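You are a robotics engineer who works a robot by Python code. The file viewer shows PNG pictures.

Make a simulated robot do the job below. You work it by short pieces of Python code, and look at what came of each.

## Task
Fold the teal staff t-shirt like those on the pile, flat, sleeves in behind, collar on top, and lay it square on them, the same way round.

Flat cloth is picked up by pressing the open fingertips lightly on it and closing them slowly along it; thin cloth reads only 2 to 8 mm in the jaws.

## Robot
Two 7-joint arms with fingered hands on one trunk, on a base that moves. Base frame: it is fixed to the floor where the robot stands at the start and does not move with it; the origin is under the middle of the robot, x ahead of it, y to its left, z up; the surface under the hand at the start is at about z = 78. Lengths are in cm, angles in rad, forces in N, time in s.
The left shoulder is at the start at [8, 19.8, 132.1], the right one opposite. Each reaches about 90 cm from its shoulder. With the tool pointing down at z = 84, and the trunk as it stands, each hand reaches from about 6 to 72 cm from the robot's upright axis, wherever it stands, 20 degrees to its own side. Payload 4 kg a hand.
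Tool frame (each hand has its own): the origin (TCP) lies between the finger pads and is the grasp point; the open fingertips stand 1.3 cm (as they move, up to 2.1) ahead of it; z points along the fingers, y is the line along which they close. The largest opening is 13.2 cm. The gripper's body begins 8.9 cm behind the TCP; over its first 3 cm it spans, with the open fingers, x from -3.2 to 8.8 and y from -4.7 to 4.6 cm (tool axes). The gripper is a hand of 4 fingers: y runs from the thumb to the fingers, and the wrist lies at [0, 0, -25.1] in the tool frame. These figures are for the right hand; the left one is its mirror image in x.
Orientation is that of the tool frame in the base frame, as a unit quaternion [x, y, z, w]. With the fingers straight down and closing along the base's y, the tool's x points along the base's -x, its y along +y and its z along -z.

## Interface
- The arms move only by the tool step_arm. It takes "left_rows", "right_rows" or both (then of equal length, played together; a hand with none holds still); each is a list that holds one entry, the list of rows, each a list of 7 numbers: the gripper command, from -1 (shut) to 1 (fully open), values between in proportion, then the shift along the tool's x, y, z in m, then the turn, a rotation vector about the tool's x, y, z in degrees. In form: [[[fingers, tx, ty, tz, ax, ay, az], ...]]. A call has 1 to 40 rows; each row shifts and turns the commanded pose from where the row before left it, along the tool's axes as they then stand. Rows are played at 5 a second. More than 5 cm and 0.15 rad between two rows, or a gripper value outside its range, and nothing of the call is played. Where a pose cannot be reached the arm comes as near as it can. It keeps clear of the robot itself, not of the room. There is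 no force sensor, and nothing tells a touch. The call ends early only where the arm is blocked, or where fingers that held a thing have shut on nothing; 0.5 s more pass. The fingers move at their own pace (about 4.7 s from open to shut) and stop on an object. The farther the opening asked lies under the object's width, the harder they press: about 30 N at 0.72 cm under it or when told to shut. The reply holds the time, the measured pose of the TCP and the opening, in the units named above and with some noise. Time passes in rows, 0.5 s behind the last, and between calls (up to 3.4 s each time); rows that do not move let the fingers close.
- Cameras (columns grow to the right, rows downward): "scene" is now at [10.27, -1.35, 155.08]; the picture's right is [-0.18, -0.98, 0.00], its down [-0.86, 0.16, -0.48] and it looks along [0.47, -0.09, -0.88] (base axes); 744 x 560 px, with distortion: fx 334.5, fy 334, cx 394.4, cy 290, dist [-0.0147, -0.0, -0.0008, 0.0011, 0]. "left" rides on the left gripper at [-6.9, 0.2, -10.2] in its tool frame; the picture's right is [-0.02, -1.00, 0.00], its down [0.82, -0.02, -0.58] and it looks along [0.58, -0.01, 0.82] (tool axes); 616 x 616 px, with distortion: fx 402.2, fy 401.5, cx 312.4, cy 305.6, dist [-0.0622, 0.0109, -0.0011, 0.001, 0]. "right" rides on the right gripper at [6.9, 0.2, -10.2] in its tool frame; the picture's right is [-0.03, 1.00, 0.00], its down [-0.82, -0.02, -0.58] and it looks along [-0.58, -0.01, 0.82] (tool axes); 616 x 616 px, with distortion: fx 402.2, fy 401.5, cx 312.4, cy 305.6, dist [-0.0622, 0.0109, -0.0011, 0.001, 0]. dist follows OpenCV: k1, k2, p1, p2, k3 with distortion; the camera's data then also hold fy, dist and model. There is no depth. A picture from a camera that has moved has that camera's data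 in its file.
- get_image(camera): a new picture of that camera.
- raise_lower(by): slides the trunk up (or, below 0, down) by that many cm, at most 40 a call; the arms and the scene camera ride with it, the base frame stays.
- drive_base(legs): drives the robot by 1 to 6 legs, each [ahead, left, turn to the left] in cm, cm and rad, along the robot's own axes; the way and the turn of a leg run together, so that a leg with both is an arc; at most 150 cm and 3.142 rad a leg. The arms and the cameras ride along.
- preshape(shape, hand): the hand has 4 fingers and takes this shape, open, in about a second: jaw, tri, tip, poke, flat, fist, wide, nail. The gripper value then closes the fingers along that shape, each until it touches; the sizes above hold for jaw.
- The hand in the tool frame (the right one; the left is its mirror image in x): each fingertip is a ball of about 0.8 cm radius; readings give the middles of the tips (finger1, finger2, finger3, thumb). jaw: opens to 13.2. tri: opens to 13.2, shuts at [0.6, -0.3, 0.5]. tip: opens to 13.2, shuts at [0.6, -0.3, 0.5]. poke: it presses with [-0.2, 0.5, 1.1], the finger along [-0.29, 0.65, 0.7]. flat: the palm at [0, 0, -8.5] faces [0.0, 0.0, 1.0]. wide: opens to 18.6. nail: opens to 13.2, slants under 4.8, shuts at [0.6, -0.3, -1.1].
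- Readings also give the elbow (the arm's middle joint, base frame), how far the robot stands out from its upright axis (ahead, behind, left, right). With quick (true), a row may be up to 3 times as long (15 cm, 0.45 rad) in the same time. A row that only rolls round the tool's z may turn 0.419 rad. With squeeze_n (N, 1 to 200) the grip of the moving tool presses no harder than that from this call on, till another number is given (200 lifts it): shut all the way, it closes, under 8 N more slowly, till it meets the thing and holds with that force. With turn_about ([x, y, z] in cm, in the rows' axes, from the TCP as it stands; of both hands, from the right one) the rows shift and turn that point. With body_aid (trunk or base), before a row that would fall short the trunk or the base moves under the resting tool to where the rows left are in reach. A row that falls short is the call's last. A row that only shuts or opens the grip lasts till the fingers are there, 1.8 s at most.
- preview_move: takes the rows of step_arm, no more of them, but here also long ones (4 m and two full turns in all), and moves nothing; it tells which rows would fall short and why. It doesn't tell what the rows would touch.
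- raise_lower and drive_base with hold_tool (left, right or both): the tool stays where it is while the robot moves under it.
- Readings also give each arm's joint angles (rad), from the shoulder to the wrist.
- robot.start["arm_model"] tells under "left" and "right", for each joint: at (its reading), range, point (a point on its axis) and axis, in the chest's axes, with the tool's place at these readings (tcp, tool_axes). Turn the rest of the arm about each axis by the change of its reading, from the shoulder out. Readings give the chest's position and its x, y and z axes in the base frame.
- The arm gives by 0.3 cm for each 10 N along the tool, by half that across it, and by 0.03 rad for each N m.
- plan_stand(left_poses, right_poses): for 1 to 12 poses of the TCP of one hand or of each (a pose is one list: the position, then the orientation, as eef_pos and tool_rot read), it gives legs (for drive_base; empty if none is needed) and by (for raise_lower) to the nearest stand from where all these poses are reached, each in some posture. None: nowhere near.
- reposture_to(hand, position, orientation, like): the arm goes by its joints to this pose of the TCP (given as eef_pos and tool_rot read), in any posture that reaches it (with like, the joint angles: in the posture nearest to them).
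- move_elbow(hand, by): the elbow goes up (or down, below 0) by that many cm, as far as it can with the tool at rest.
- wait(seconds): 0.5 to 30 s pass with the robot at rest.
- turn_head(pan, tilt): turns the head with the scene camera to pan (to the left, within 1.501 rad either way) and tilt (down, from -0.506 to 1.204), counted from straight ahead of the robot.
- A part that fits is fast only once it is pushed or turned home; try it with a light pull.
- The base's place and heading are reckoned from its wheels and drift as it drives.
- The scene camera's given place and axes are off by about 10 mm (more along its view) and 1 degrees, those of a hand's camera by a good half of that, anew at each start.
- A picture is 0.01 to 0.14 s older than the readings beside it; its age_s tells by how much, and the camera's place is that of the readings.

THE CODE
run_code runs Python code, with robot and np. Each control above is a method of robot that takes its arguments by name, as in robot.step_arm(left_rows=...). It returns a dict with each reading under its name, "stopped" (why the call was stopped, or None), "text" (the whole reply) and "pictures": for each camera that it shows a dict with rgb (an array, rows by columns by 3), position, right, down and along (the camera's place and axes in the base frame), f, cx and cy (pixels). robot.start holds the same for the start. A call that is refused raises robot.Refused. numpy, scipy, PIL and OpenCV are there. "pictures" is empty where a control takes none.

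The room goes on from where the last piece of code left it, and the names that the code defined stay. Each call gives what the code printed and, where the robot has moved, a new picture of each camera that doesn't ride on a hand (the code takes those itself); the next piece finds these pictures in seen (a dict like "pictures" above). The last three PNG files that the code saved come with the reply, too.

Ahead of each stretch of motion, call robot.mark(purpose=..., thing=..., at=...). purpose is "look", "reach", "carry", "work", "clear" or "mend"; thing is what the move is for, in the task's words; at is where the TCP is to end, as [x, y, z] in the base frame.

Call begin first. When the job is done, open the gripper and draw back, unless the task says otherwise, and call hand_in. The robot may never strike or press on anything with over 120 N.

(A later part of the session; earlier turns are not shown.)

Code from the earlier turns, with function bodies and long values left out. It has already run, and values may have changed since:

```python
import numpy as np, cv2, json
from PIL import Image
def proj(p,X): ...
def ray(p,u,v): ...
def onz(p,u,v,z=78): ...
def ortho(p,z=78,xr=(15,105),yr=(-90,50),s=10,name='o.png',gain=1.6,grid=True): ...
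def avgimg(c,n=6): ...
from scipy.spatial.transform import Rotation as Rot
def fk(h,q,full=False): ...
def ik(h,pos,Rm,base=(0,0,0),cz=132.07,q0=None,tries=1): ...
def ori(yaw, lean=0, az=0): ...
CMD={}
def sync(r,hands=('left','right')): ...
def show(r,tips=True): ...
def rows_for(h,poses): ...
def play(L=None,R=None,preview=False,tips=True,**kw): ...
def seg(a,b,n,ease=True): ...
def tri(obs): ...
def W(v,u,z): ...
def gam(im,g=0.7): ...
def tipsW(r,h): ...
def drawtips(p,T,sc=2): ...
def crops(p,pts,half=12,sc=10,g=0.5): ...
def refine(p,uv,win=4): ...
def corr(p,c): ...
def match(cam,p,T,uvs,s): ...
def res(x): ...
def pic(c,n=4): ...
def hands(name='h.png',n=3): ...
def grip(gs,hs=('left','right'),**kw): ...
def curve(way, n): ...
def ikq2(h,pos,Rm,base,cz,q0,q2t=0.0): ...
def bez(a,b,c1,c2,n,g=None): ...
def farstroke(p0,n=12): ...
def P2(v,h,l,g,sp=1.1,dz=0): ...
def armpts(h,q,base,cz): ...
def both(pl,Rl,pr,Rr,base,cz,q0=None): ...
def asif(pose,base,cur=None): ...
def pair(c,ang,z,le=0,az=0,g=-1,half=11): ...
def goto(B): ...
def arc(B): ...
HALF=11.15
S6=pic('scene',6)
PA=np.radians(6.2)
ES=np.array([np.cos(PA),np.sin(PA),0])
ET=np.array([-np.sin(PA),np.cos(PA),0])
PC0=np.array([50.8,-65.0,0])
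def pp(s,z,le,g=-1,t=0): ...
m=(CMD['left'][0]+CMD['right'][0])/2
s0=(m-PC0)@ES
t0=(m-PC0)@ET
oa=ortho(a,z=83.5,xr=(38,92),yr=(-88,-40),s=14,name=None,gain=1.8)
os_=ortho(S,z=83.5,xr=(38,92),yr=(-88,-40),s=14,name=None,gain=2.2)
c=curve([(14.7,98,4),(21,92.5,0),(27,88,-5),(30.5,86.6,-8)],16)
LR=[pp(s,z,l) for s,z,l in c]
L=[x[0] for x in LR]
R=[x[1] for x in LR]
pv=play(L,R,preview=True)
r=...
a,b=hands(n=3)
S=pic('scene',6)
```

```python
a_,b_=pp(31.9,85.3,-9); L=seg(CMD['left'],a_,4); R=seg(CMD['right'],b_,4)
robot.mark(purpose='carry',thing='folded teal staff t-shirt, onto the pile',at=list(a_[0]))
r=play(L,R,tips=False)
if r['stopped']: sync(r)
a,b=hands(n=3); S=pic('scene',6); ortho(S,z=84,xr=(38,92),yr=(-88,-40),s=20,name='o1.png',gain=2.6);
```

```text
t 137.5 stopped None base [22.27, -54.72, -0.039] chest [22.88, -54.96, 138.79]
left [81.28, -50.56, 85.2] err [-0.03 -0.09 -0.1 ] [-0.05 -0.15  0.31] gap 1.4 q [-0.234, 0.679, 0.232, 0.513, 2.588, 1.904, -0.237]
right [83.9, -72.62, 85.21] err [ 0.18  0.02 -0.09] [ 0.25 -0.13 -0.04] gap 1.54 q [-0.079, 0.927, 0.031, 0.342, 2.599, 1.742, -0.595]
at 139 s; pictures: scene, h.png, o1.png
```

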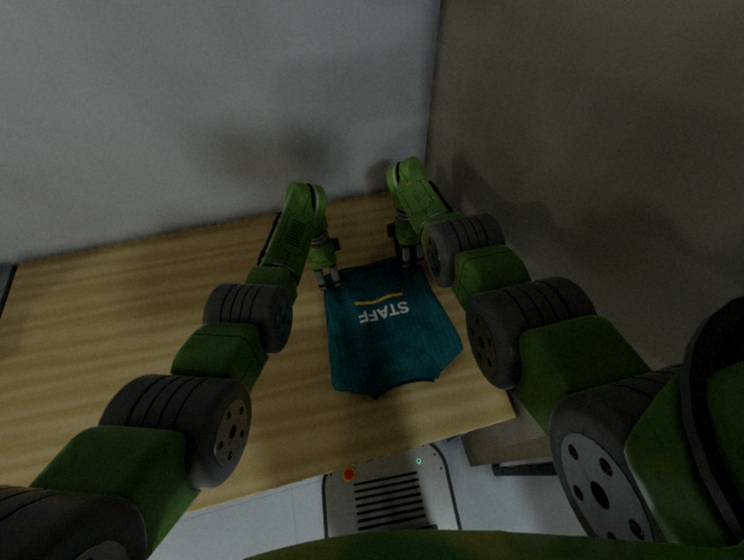

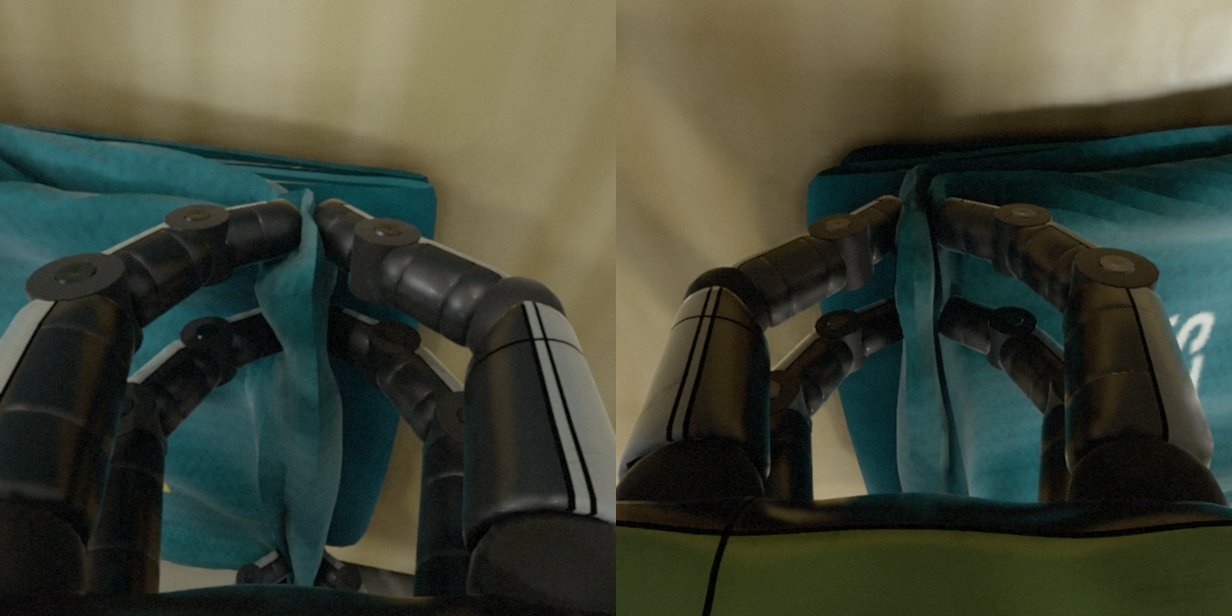

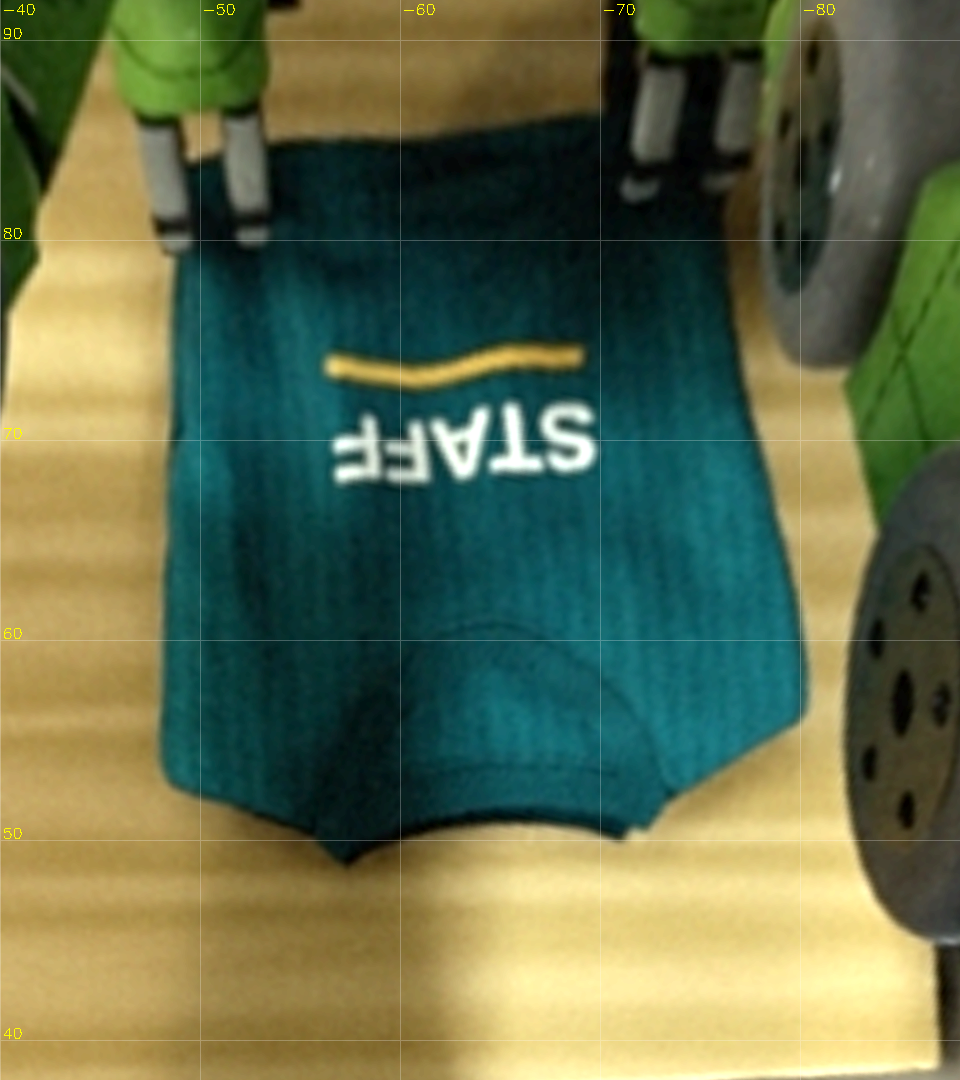

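```python
a_,b_=pp(35.2,85.7,-1,-0.12); L=seg(CMD['left'],a_,8,ease=False); R=seg(CMD['right'],b_,8,ease=False)
for i,g in enumerate(np.linspace(-0.56,-0.12,8)): L[i][2]=R[i][2]=g
L=[[CMD['left'][0],CMD['left'][1],-0.63]]+L; R=[[CMD['right'][0],CMD['right'][1],-0.63]]+R
pv=play(L,R,preview=True)
if 'every row is in reach' in pv['text']:
    robot.mark(purpose='clear',thing='folded teal staff t-shirt on the pile',at=list(a_[0]))
    r=play(L,R,tips=False)
    if r['stopped']: sync(r)
a,b=hands(n=3); S=pic('scene',6); ortho(S,z=84,xr=(38,92),yr=(-88,-40),s=20,name='o1.png',gain=2.6);
```

```text
every row is in reach
left fingertips at the last pose, as now bent (base frame): [[83.8, -48.5, 85.6], [84.0, -52.1, 85.5], [86.0, -51.9, 85.3], [85.3, -48.3, 85.3]]
right fingertips at the last pose, as now bent (base frame): [[86.3, -74.2, 85.5], [85.8, -70.6, 85.5], [88.0, -70.4, 85.3], [88.3, -74.0, 85.3]]
t 146.6 stopped None base [22.27, -54.72, -0.039] chest [22.89, -54.97, 138.79]
left [84.62, -50.19, 85.59] err [ 0.03 -0.08 -0.11] [-0.27 -0.04 -0.04] gap 5.76 q [-0.232, 0.66, 0.227, 0.579, 2.597, 1.782, -0.183]
right [86.96, -72.27, 85.63] err [-0.04  0.01 -0.07] [-0.11  0.13  0.12] gap 5.71 q [-0.08, 0.84, 0.091, 0.445, 2.635, 1.667, -0.564]
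at 147 s; pictures: scene, h.png, o1.png
```

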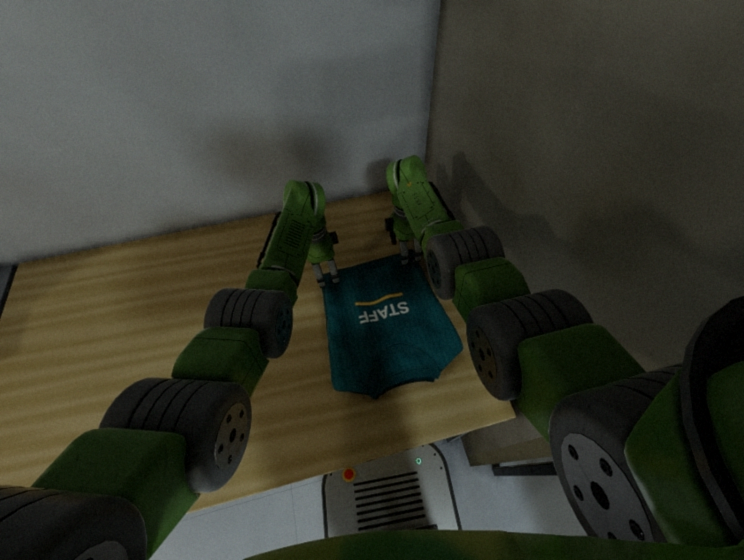

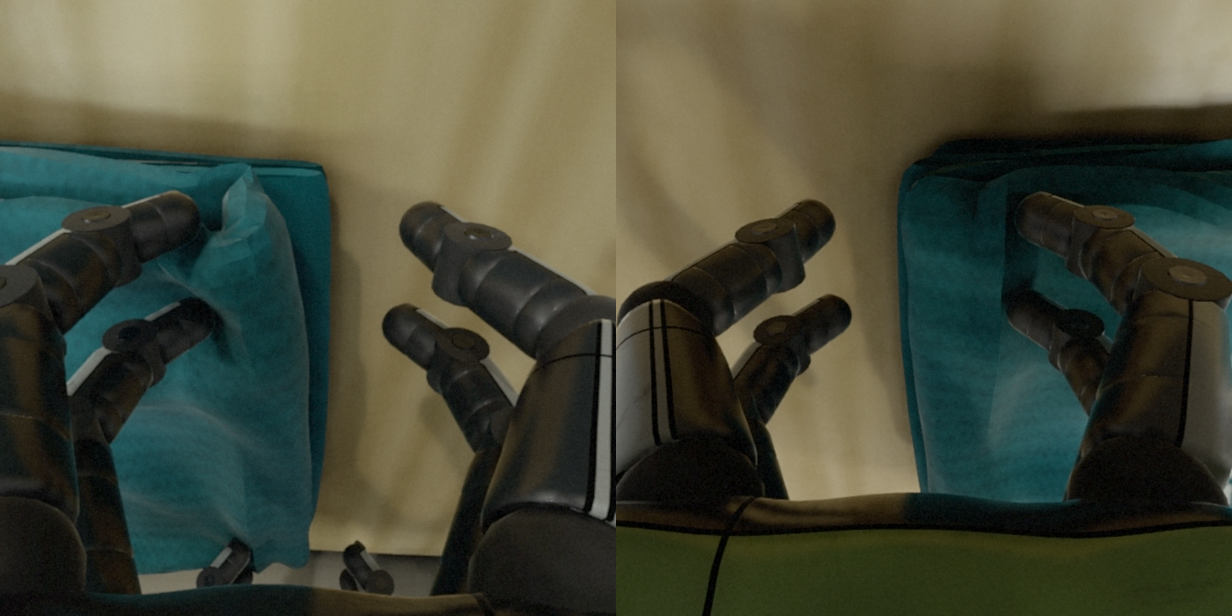

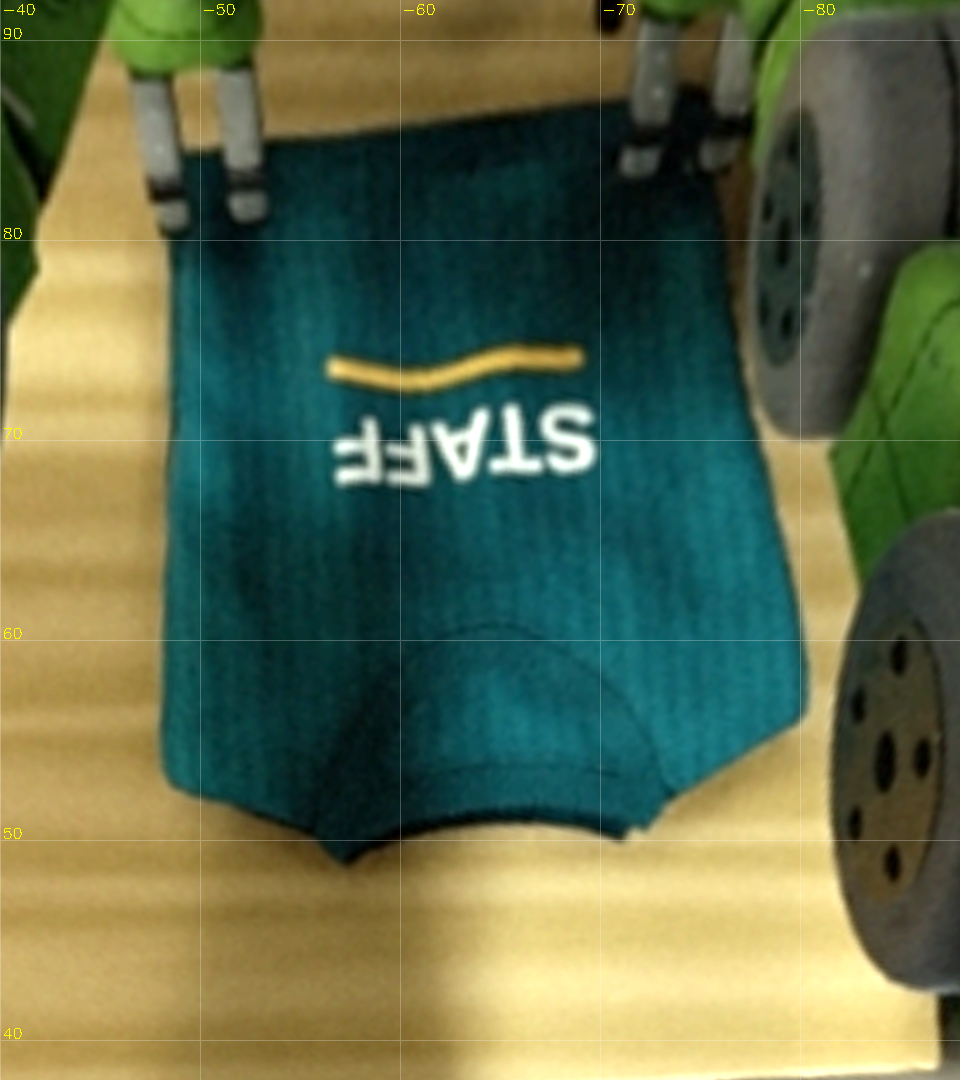

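```python
l1=pp(37.0,86.0,4,-0.12)[0]; r1=pp(35.5,86.4,1,-0.12)[1]
l2,r2=pp(15,100,5,1.0); l2[0]=l2[0]+ET*3
L=seg(CMD['left'],l1,4,ease=False)+bez(l1,l2,l1[0]+[0.8,0,7],l2[0]+[8,0,0],14); R=seg(CMD['right'],r1,4,ease=False)+bez(r1,r2,r1[0]+[0.5,0,7],r2[0]+[8,0,0],14)
for X in (L,R):
    for i in range(4,8): X[i][2]=-0.12
    for i in range(8,18): X[i][2]=-0.12+1.12*(i-7)/10
pv=play(L,R,preview=True)
if 'every row is in reach' in pv['text']:
    robot.mark(purpose='clear',thing='folded teal staff t-shirt on the pile',at=list(l2[0]))
    r=play(L,R,tips=False)
    if r['stopped']: sync(r)
_=pic('left',3)
A7,B7=hands(n=5); S7=pic('scene',8); ortho(S7,z=84,xr=(38,92),yr=(-88,-40),s=20,name='o1.png',gain=2.6);
```

```text
every row is in reach
left fingertips at the last pose, as now bent (base frame): [[60.4, -48.0, 99.1], [60.8, -51.6, 99.1], [68.1, -50.8, 99.8], [67.7, -47.2, 99.8]]
right fingertips at the last pose, as now bent (base frame): [[63.5, -76.7, 99.0], [63.1, -73.1, 99.0], [70.3, -72.3, 99.8], [70.8, -76.0, 99.8]]
t 151.4 stopped None base [22.27, -54.72, -0.039] chest [22.6, -54.95, 138.79]
left [64.18, -49.34, 99.95] err [-0.   -0.03 -0.05] [0.04 0.13 0.05] gap 13.09 q [-0.398, -0.506, 1.204, 1.374, 1.983, 2.655, -0.593]
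right [66.9, -74.49, 99.99] err [-0.02 -0.03 -0.01] [0.29 0.06 0.06] gap 13.2 q [-0.035, -0.482, 1.222, 1.319, 2.094, 2.597, -1.161]
at 151 s; pictures: scene, h.png, o1.png
```

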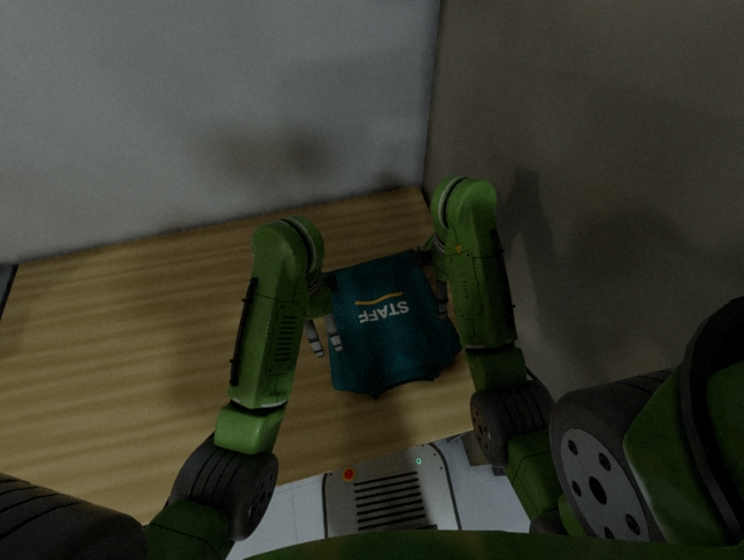

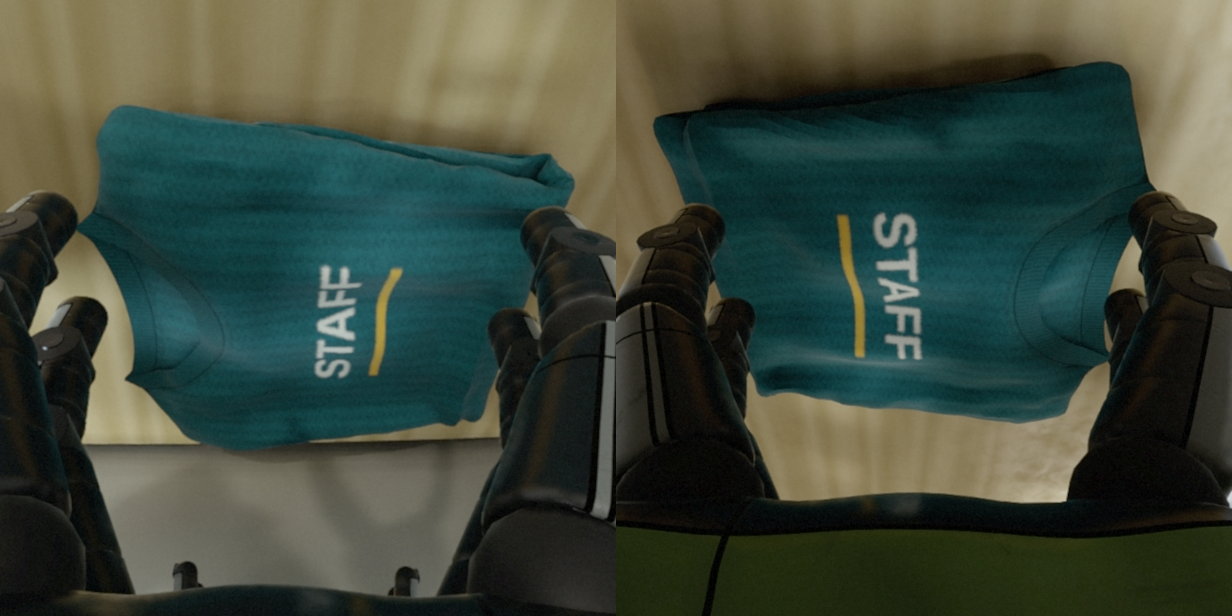

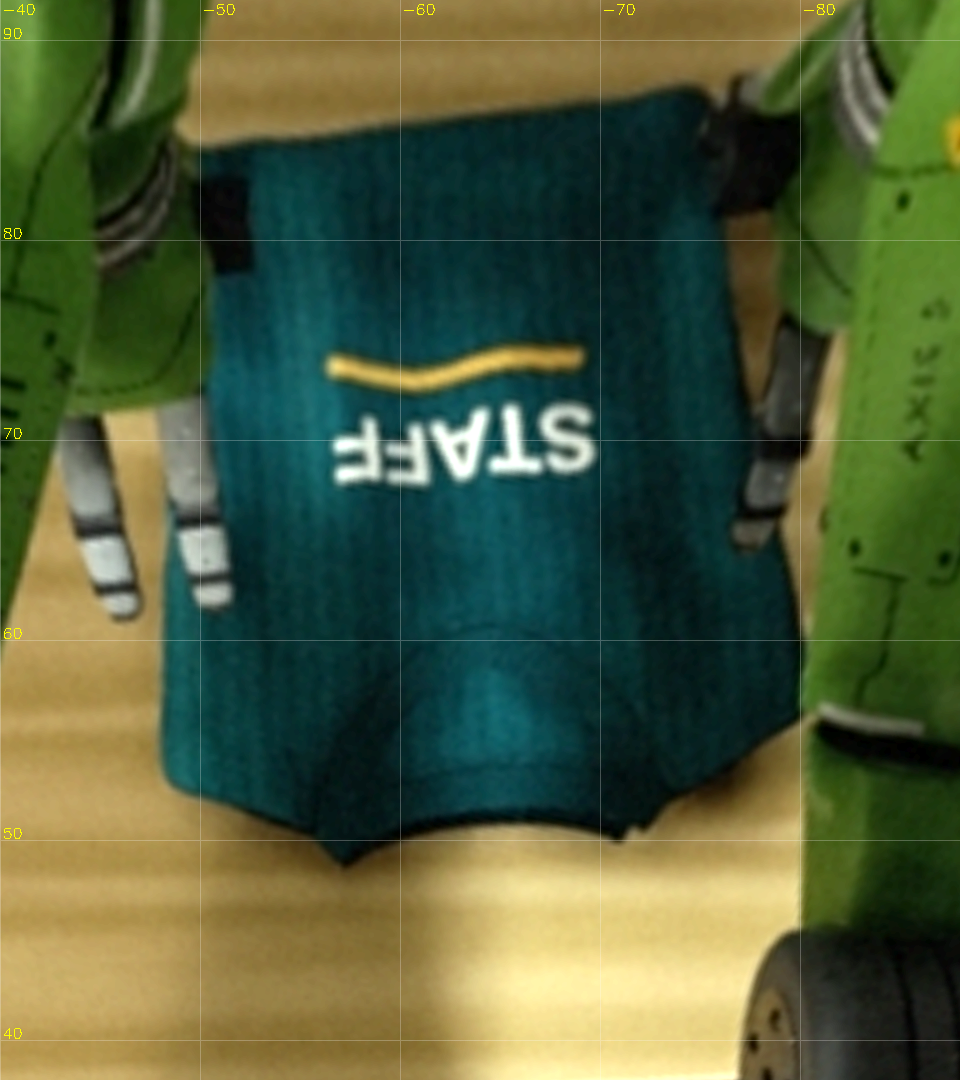

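```python
for n,o in [('bar F end',[(A7,396,269),(B7,244,357)]),('bar S end',[(A7,373,375),(B7,226,215)]),('collar low',[(A7,224,340),(B7,398,290)]),('right shoulder',[(A7,192,440),(B7,510,68)]),('left shoulder',[(A7,110,115),(B7,447,413)]),('left far corner',[(A7,573,182),(B7,143,391)])]:
    print(n,tri(o))
def hp(p,z,xr,yr,s=12):
    xs=np.arange(xr[1],xr[0],-1/s); ys=np.arange(yr[1],yr[0],-1/s); Y,X=np.meshgrid(ys,xs)
    uv=proj(p,np.stack([X,Y,np.full_like(X,z)],-1)).astype(np.float32)
    g=np.log(p['rgb'].astype(np.float32)[...,1:].mean(-1)+8); g=cv2.remap(g,uv[...,0],uv[...,1],cv2.INTER_LINEAR)
    return cv2.GaussianBlur(g,(0,0),1.2)-cv2.GaussianBlur(g,(0,0),7)
A7=pic('left',14); B7=pic('right',14)
xr=(46,90); yr=(-84,-44); zs=np.arange(80,91,0.15); sc=[]
for z in zs:
    u=hp(A7,z,xr,yr); v=hp(B7,z,xr,yr); G=lambda m:cv2.GaussianBlur(m,(0,0),12)
    sc.append(G(u*v)/np.sqrt(G(u*u)*G(v*v)+1e-12))
sc=np.array(sc); Z=zs[sc.argmax(0)]; Cf=sc.max(0)
col=cv2.applyColorMap(np.clip((Z-82)/7*255,0,255).astype(np.uint8),cv2.COLORMAP_JET)[...,::-1].copy(); col[Cf<0.35]//=4
Image.fromarray(np.hstack([col,ortho(A7,z=85,xr=xr,yr=yr,s=12,name=None,gain=1.8),ortho(B7,z=85,xr=xr,yr=yr,s=12,name=None,gain=2.2)])).save('o2.png')
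print('y   ',np.arange(-50,-80,-2))
for x in range(84,50,-3): print(x,' '.join('%5.1f'%Z[int((90-x)*12),int((-44-y)*12)] if Cf[int((90-x)*12),int((-44-y)*12)]>0.4 else '    .' for y in range(-50,-80,-2)))
Image.fromarray(gam(A7['rgb'][70:480,40:616],0.6)).resize((1440,1025),Image.BICUBIC).save('zl.png')
Image.fromarray(gam(B7['rgb'][30:440,10:586],0.55)).resize((1440,1025),Image.BICUBIC).save('zr.png')
```

```text
bar F end [ 72.91 -56.27  85.45]
bar S end [ 74.47 -68.84  83.56]
collar low [ 60.69 -64.62  84.56]
right shoulder [ 57.1  -80.2   83.03]
left shoulder [ 52.52 -48.7   82.34]
left far corner [ 84.09 -48.64  84.62]
y    [-50 -52 -54 -56 -58 -60 -62 -64 -66 -68 -70 -72 -74 -76 -78]
84     .     .     .     .     .     .     .     .     .     .  87.8  90.8     .  86.2     .
81     .     .  84.4     .  80.3  80.3  80.2     .     .     .  82.9  83.8  86.2  80.8  85.7
78     .  84.2  84.1  80.5  80.5  83.2  85.7  80.6  82.0  84.7  83.6  83.8  86.3  85.7  85.6
75  84.2  81.7  83.9     .  85.3  85.9  82.3  82.0  85.4  83.6  83.6  83.6  86.5  85.9  85.4
72  85.3  85.3  84.1     .  85.9  87.8  80.2  84.2  84.2  83.8  83.6  83.6  83.8  80.2  80.0
69     .  85.3  85.1  85.1  86.0  83.8  83.8  84.1  84.1  83.6  83.5  83.6  83.8  80.0  85.0
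66  86.3  85.1  84.4  85.1  85.1  86.0  84.1  82.4  84.4  81.4  83.8  83.8  83.9  85.3  85.1
63  85.3  86.5  84.7  83.5  81.2  81.2     .  90.5  86.5  83.9  83.9  81.1  84.1  84.2  85.0
60  85.3  86.8  84.8  89.5  85.4     .     .     .     .  83.6     .  84.2  84.2  84.2     .
57     .  84.8  84.8  84.8  84.8  89.8  90.2  83.5  83.5  83.2     .     .     .  82.1  82.1
54     .     .     .     .  86.8     .     .  80.2  82.3  82.7     .  82.0  81.8  81.8  82.0
51  81.2  81.8  82.3     .  82.1     .     .     .  80.0     .     .  90.5  82.0  81.7     .
at 151 s; pictures: o2.png, zl.png, zr.png
```

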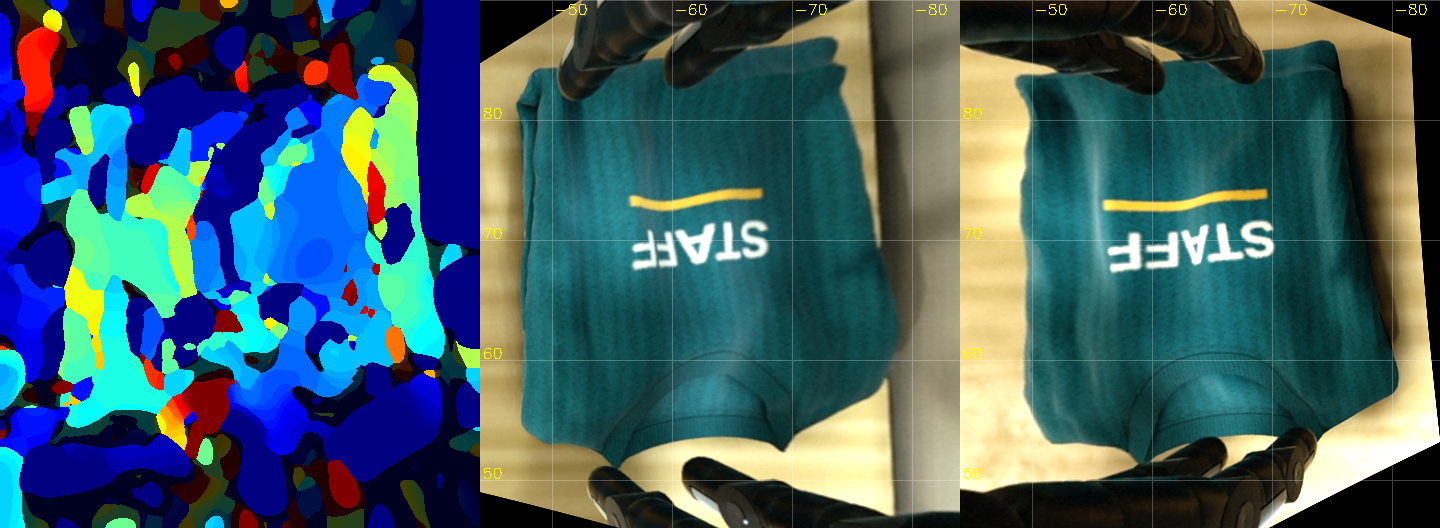

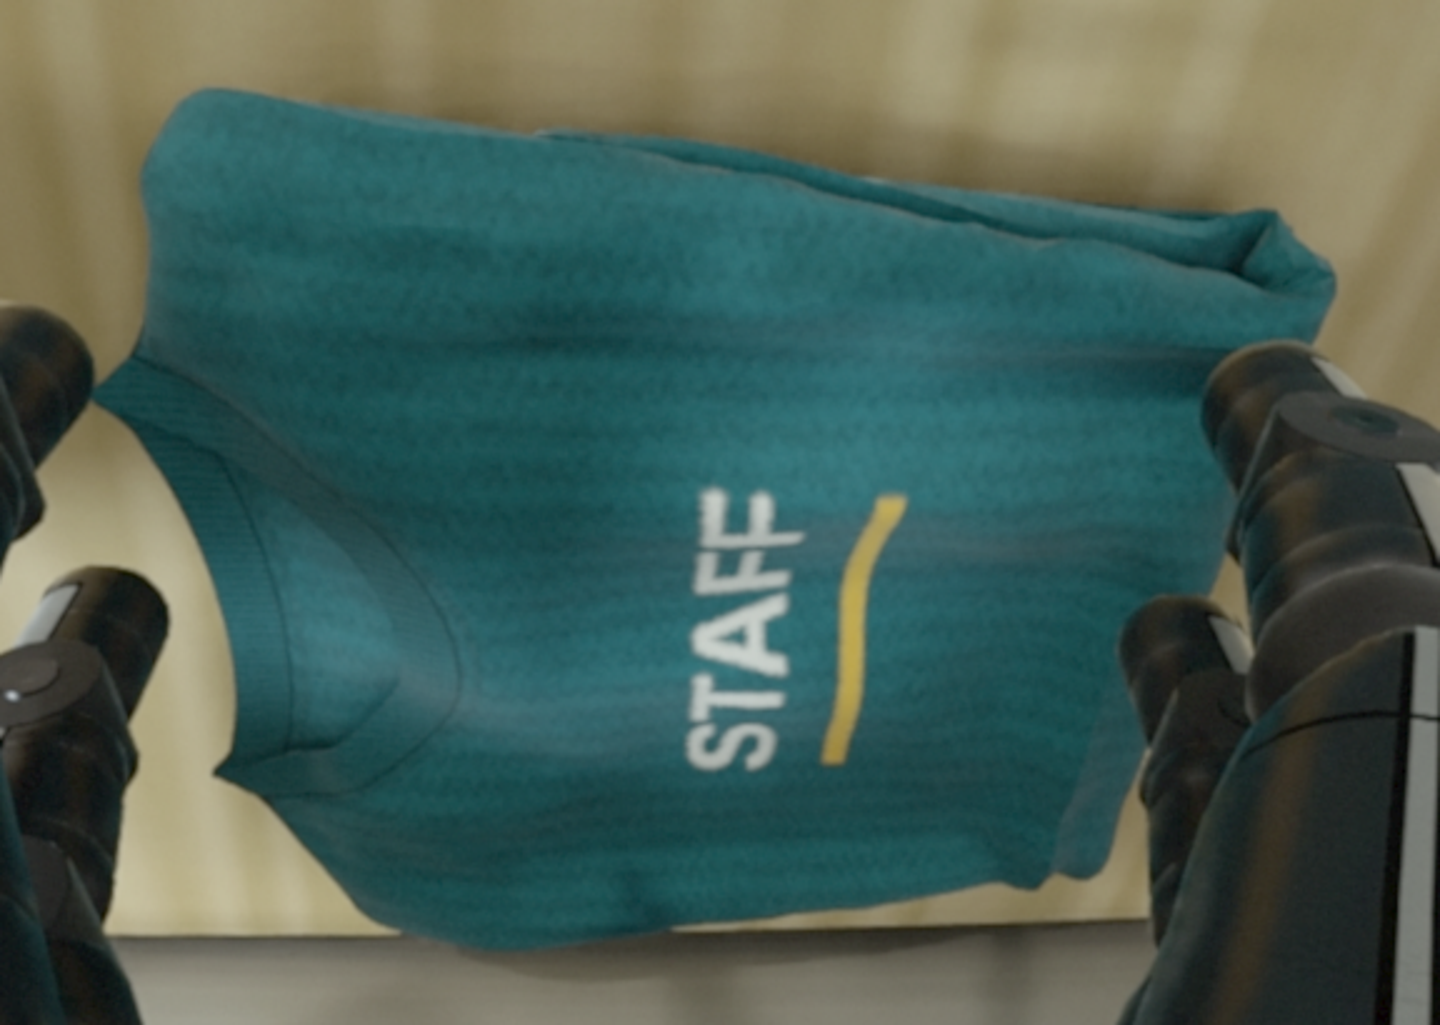

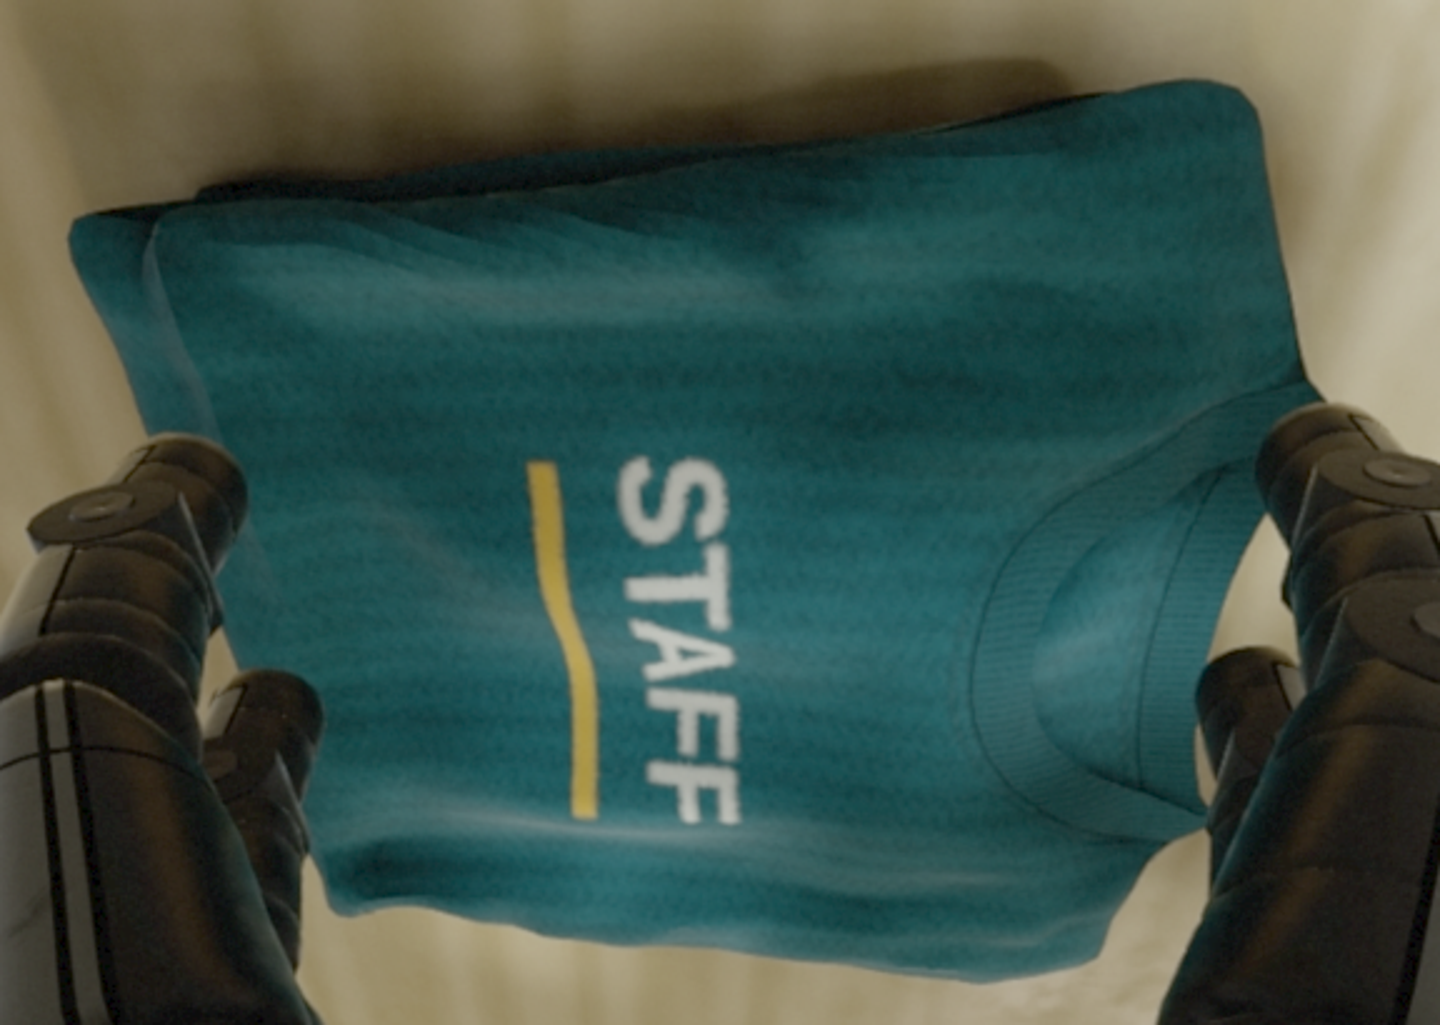

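```python
robot.mark(purpose='clear',thing='folded teal staff t-shirt on the pile',at=[42.2,-48.5,100])
r=robot.drive_base(legs=[[-22,0,0]]); sync(r); show(r,False)
S8=pic('scene',8); Image.fromarray(gam(S8['rgb'][170:370,290:500],0.6)).resize((1260,1200),Image.LANCZOS).save('s.png'); hands(n=3);
```

```text
t 153.7 stopped None base [0.48, -53.97, -0.028] chest [0.72, -54.24, 138.79]
left [42.38, -48.57, 100.01] err [0. 0. 0.] [0. 0. 0.] gap 13.09 q [-0.398, -0.506, 1.204, 1.372, 1.983, 2.653, -0.593]
right [45.11, -73.7, 100.01] err [0. 0. 0.] [0. 0. 0.] gap 13.2 q [-0.035, -0.482, 1.22, 1.319, 2.096, 2.595, -1.159]
at 154 s; pictures: scene, s.png, h.png
```

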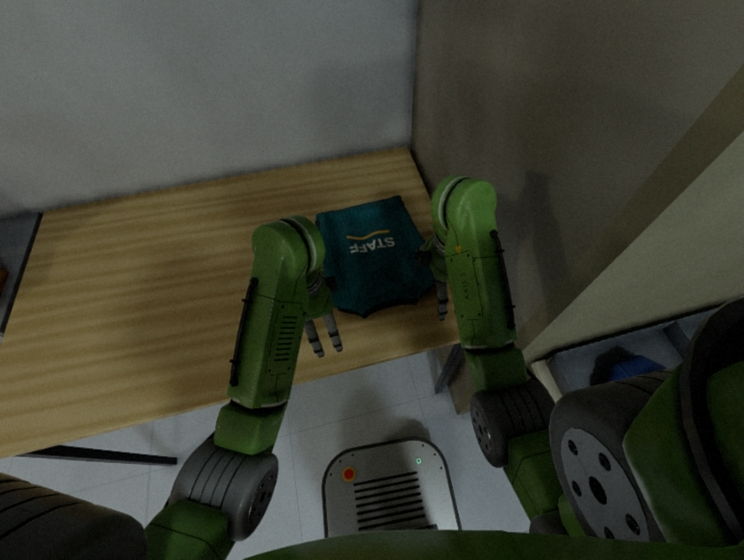

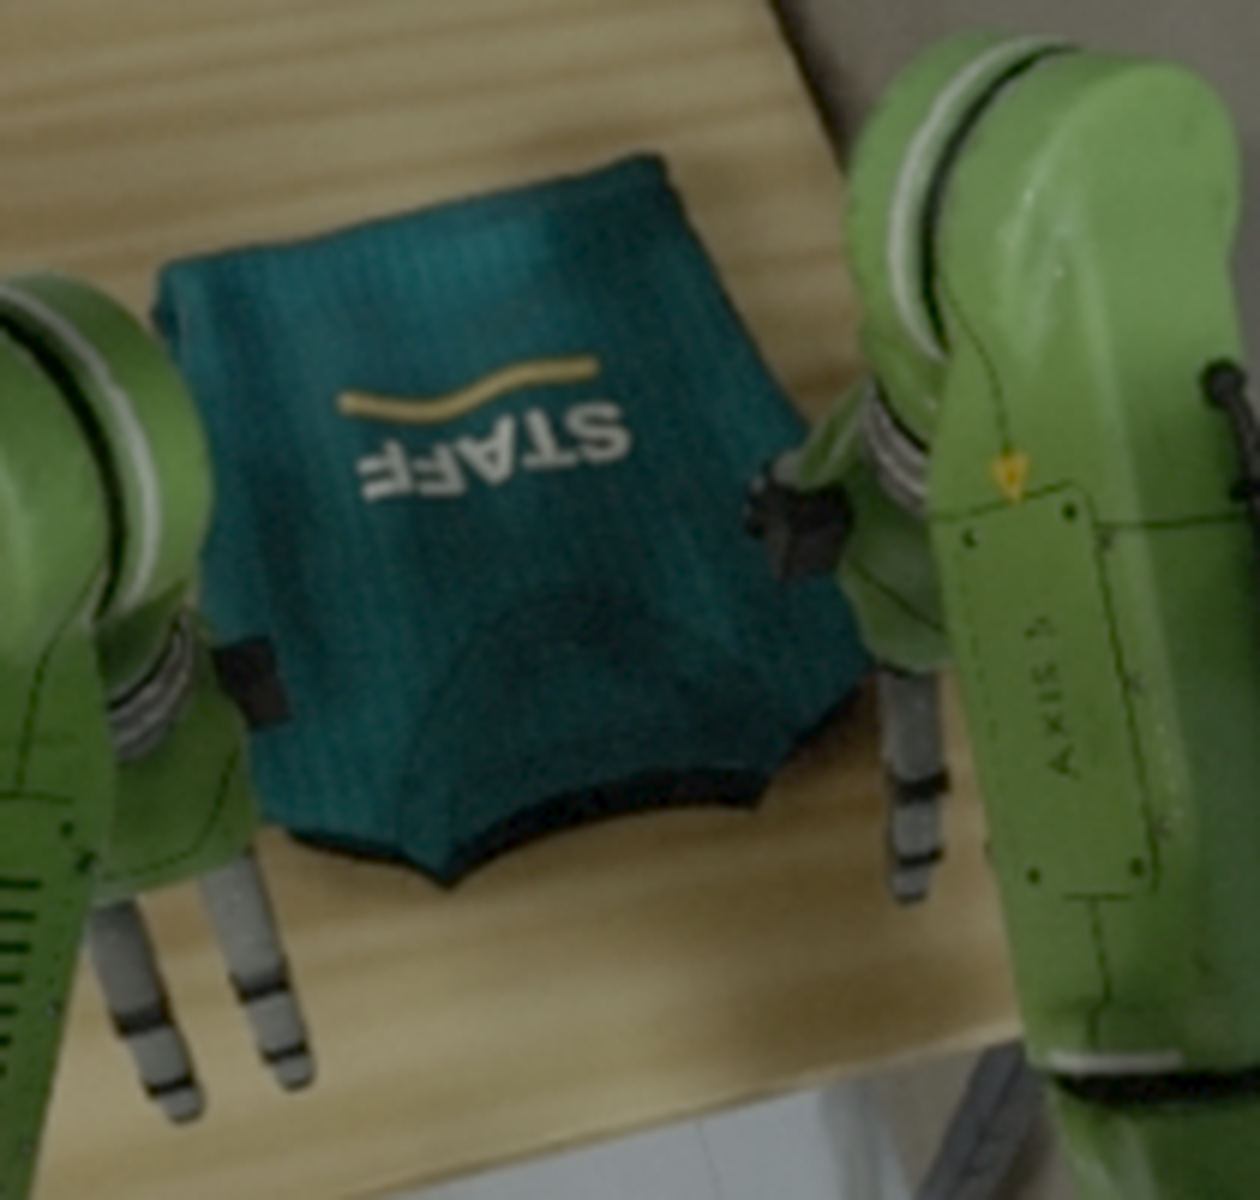

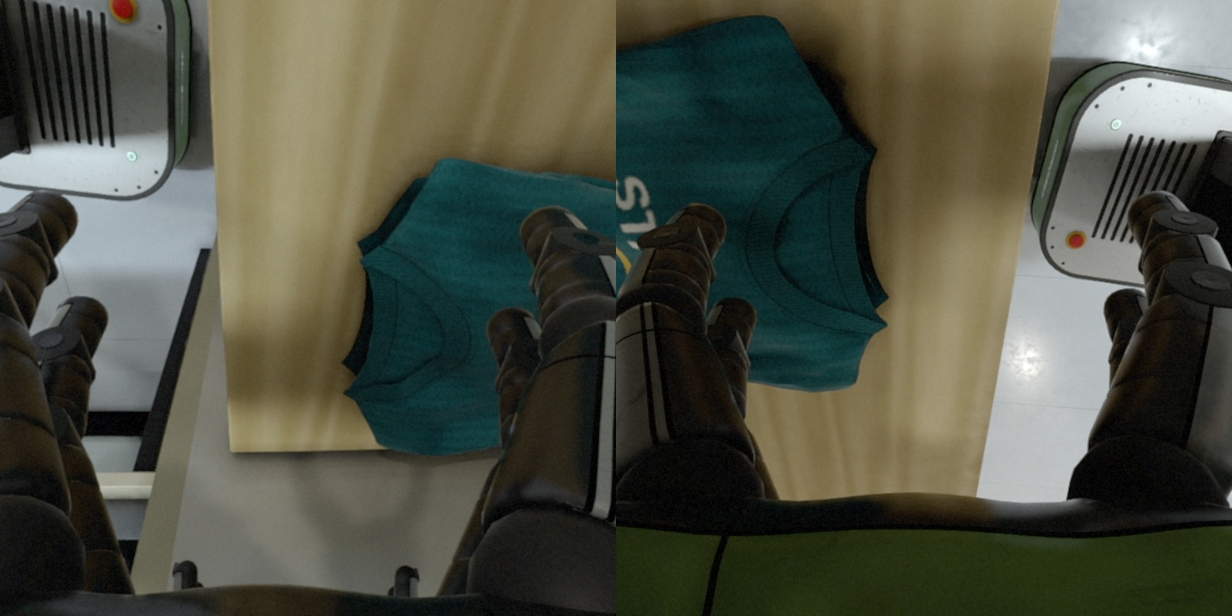

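Request:
hand_in()

```text
Handed in.
```

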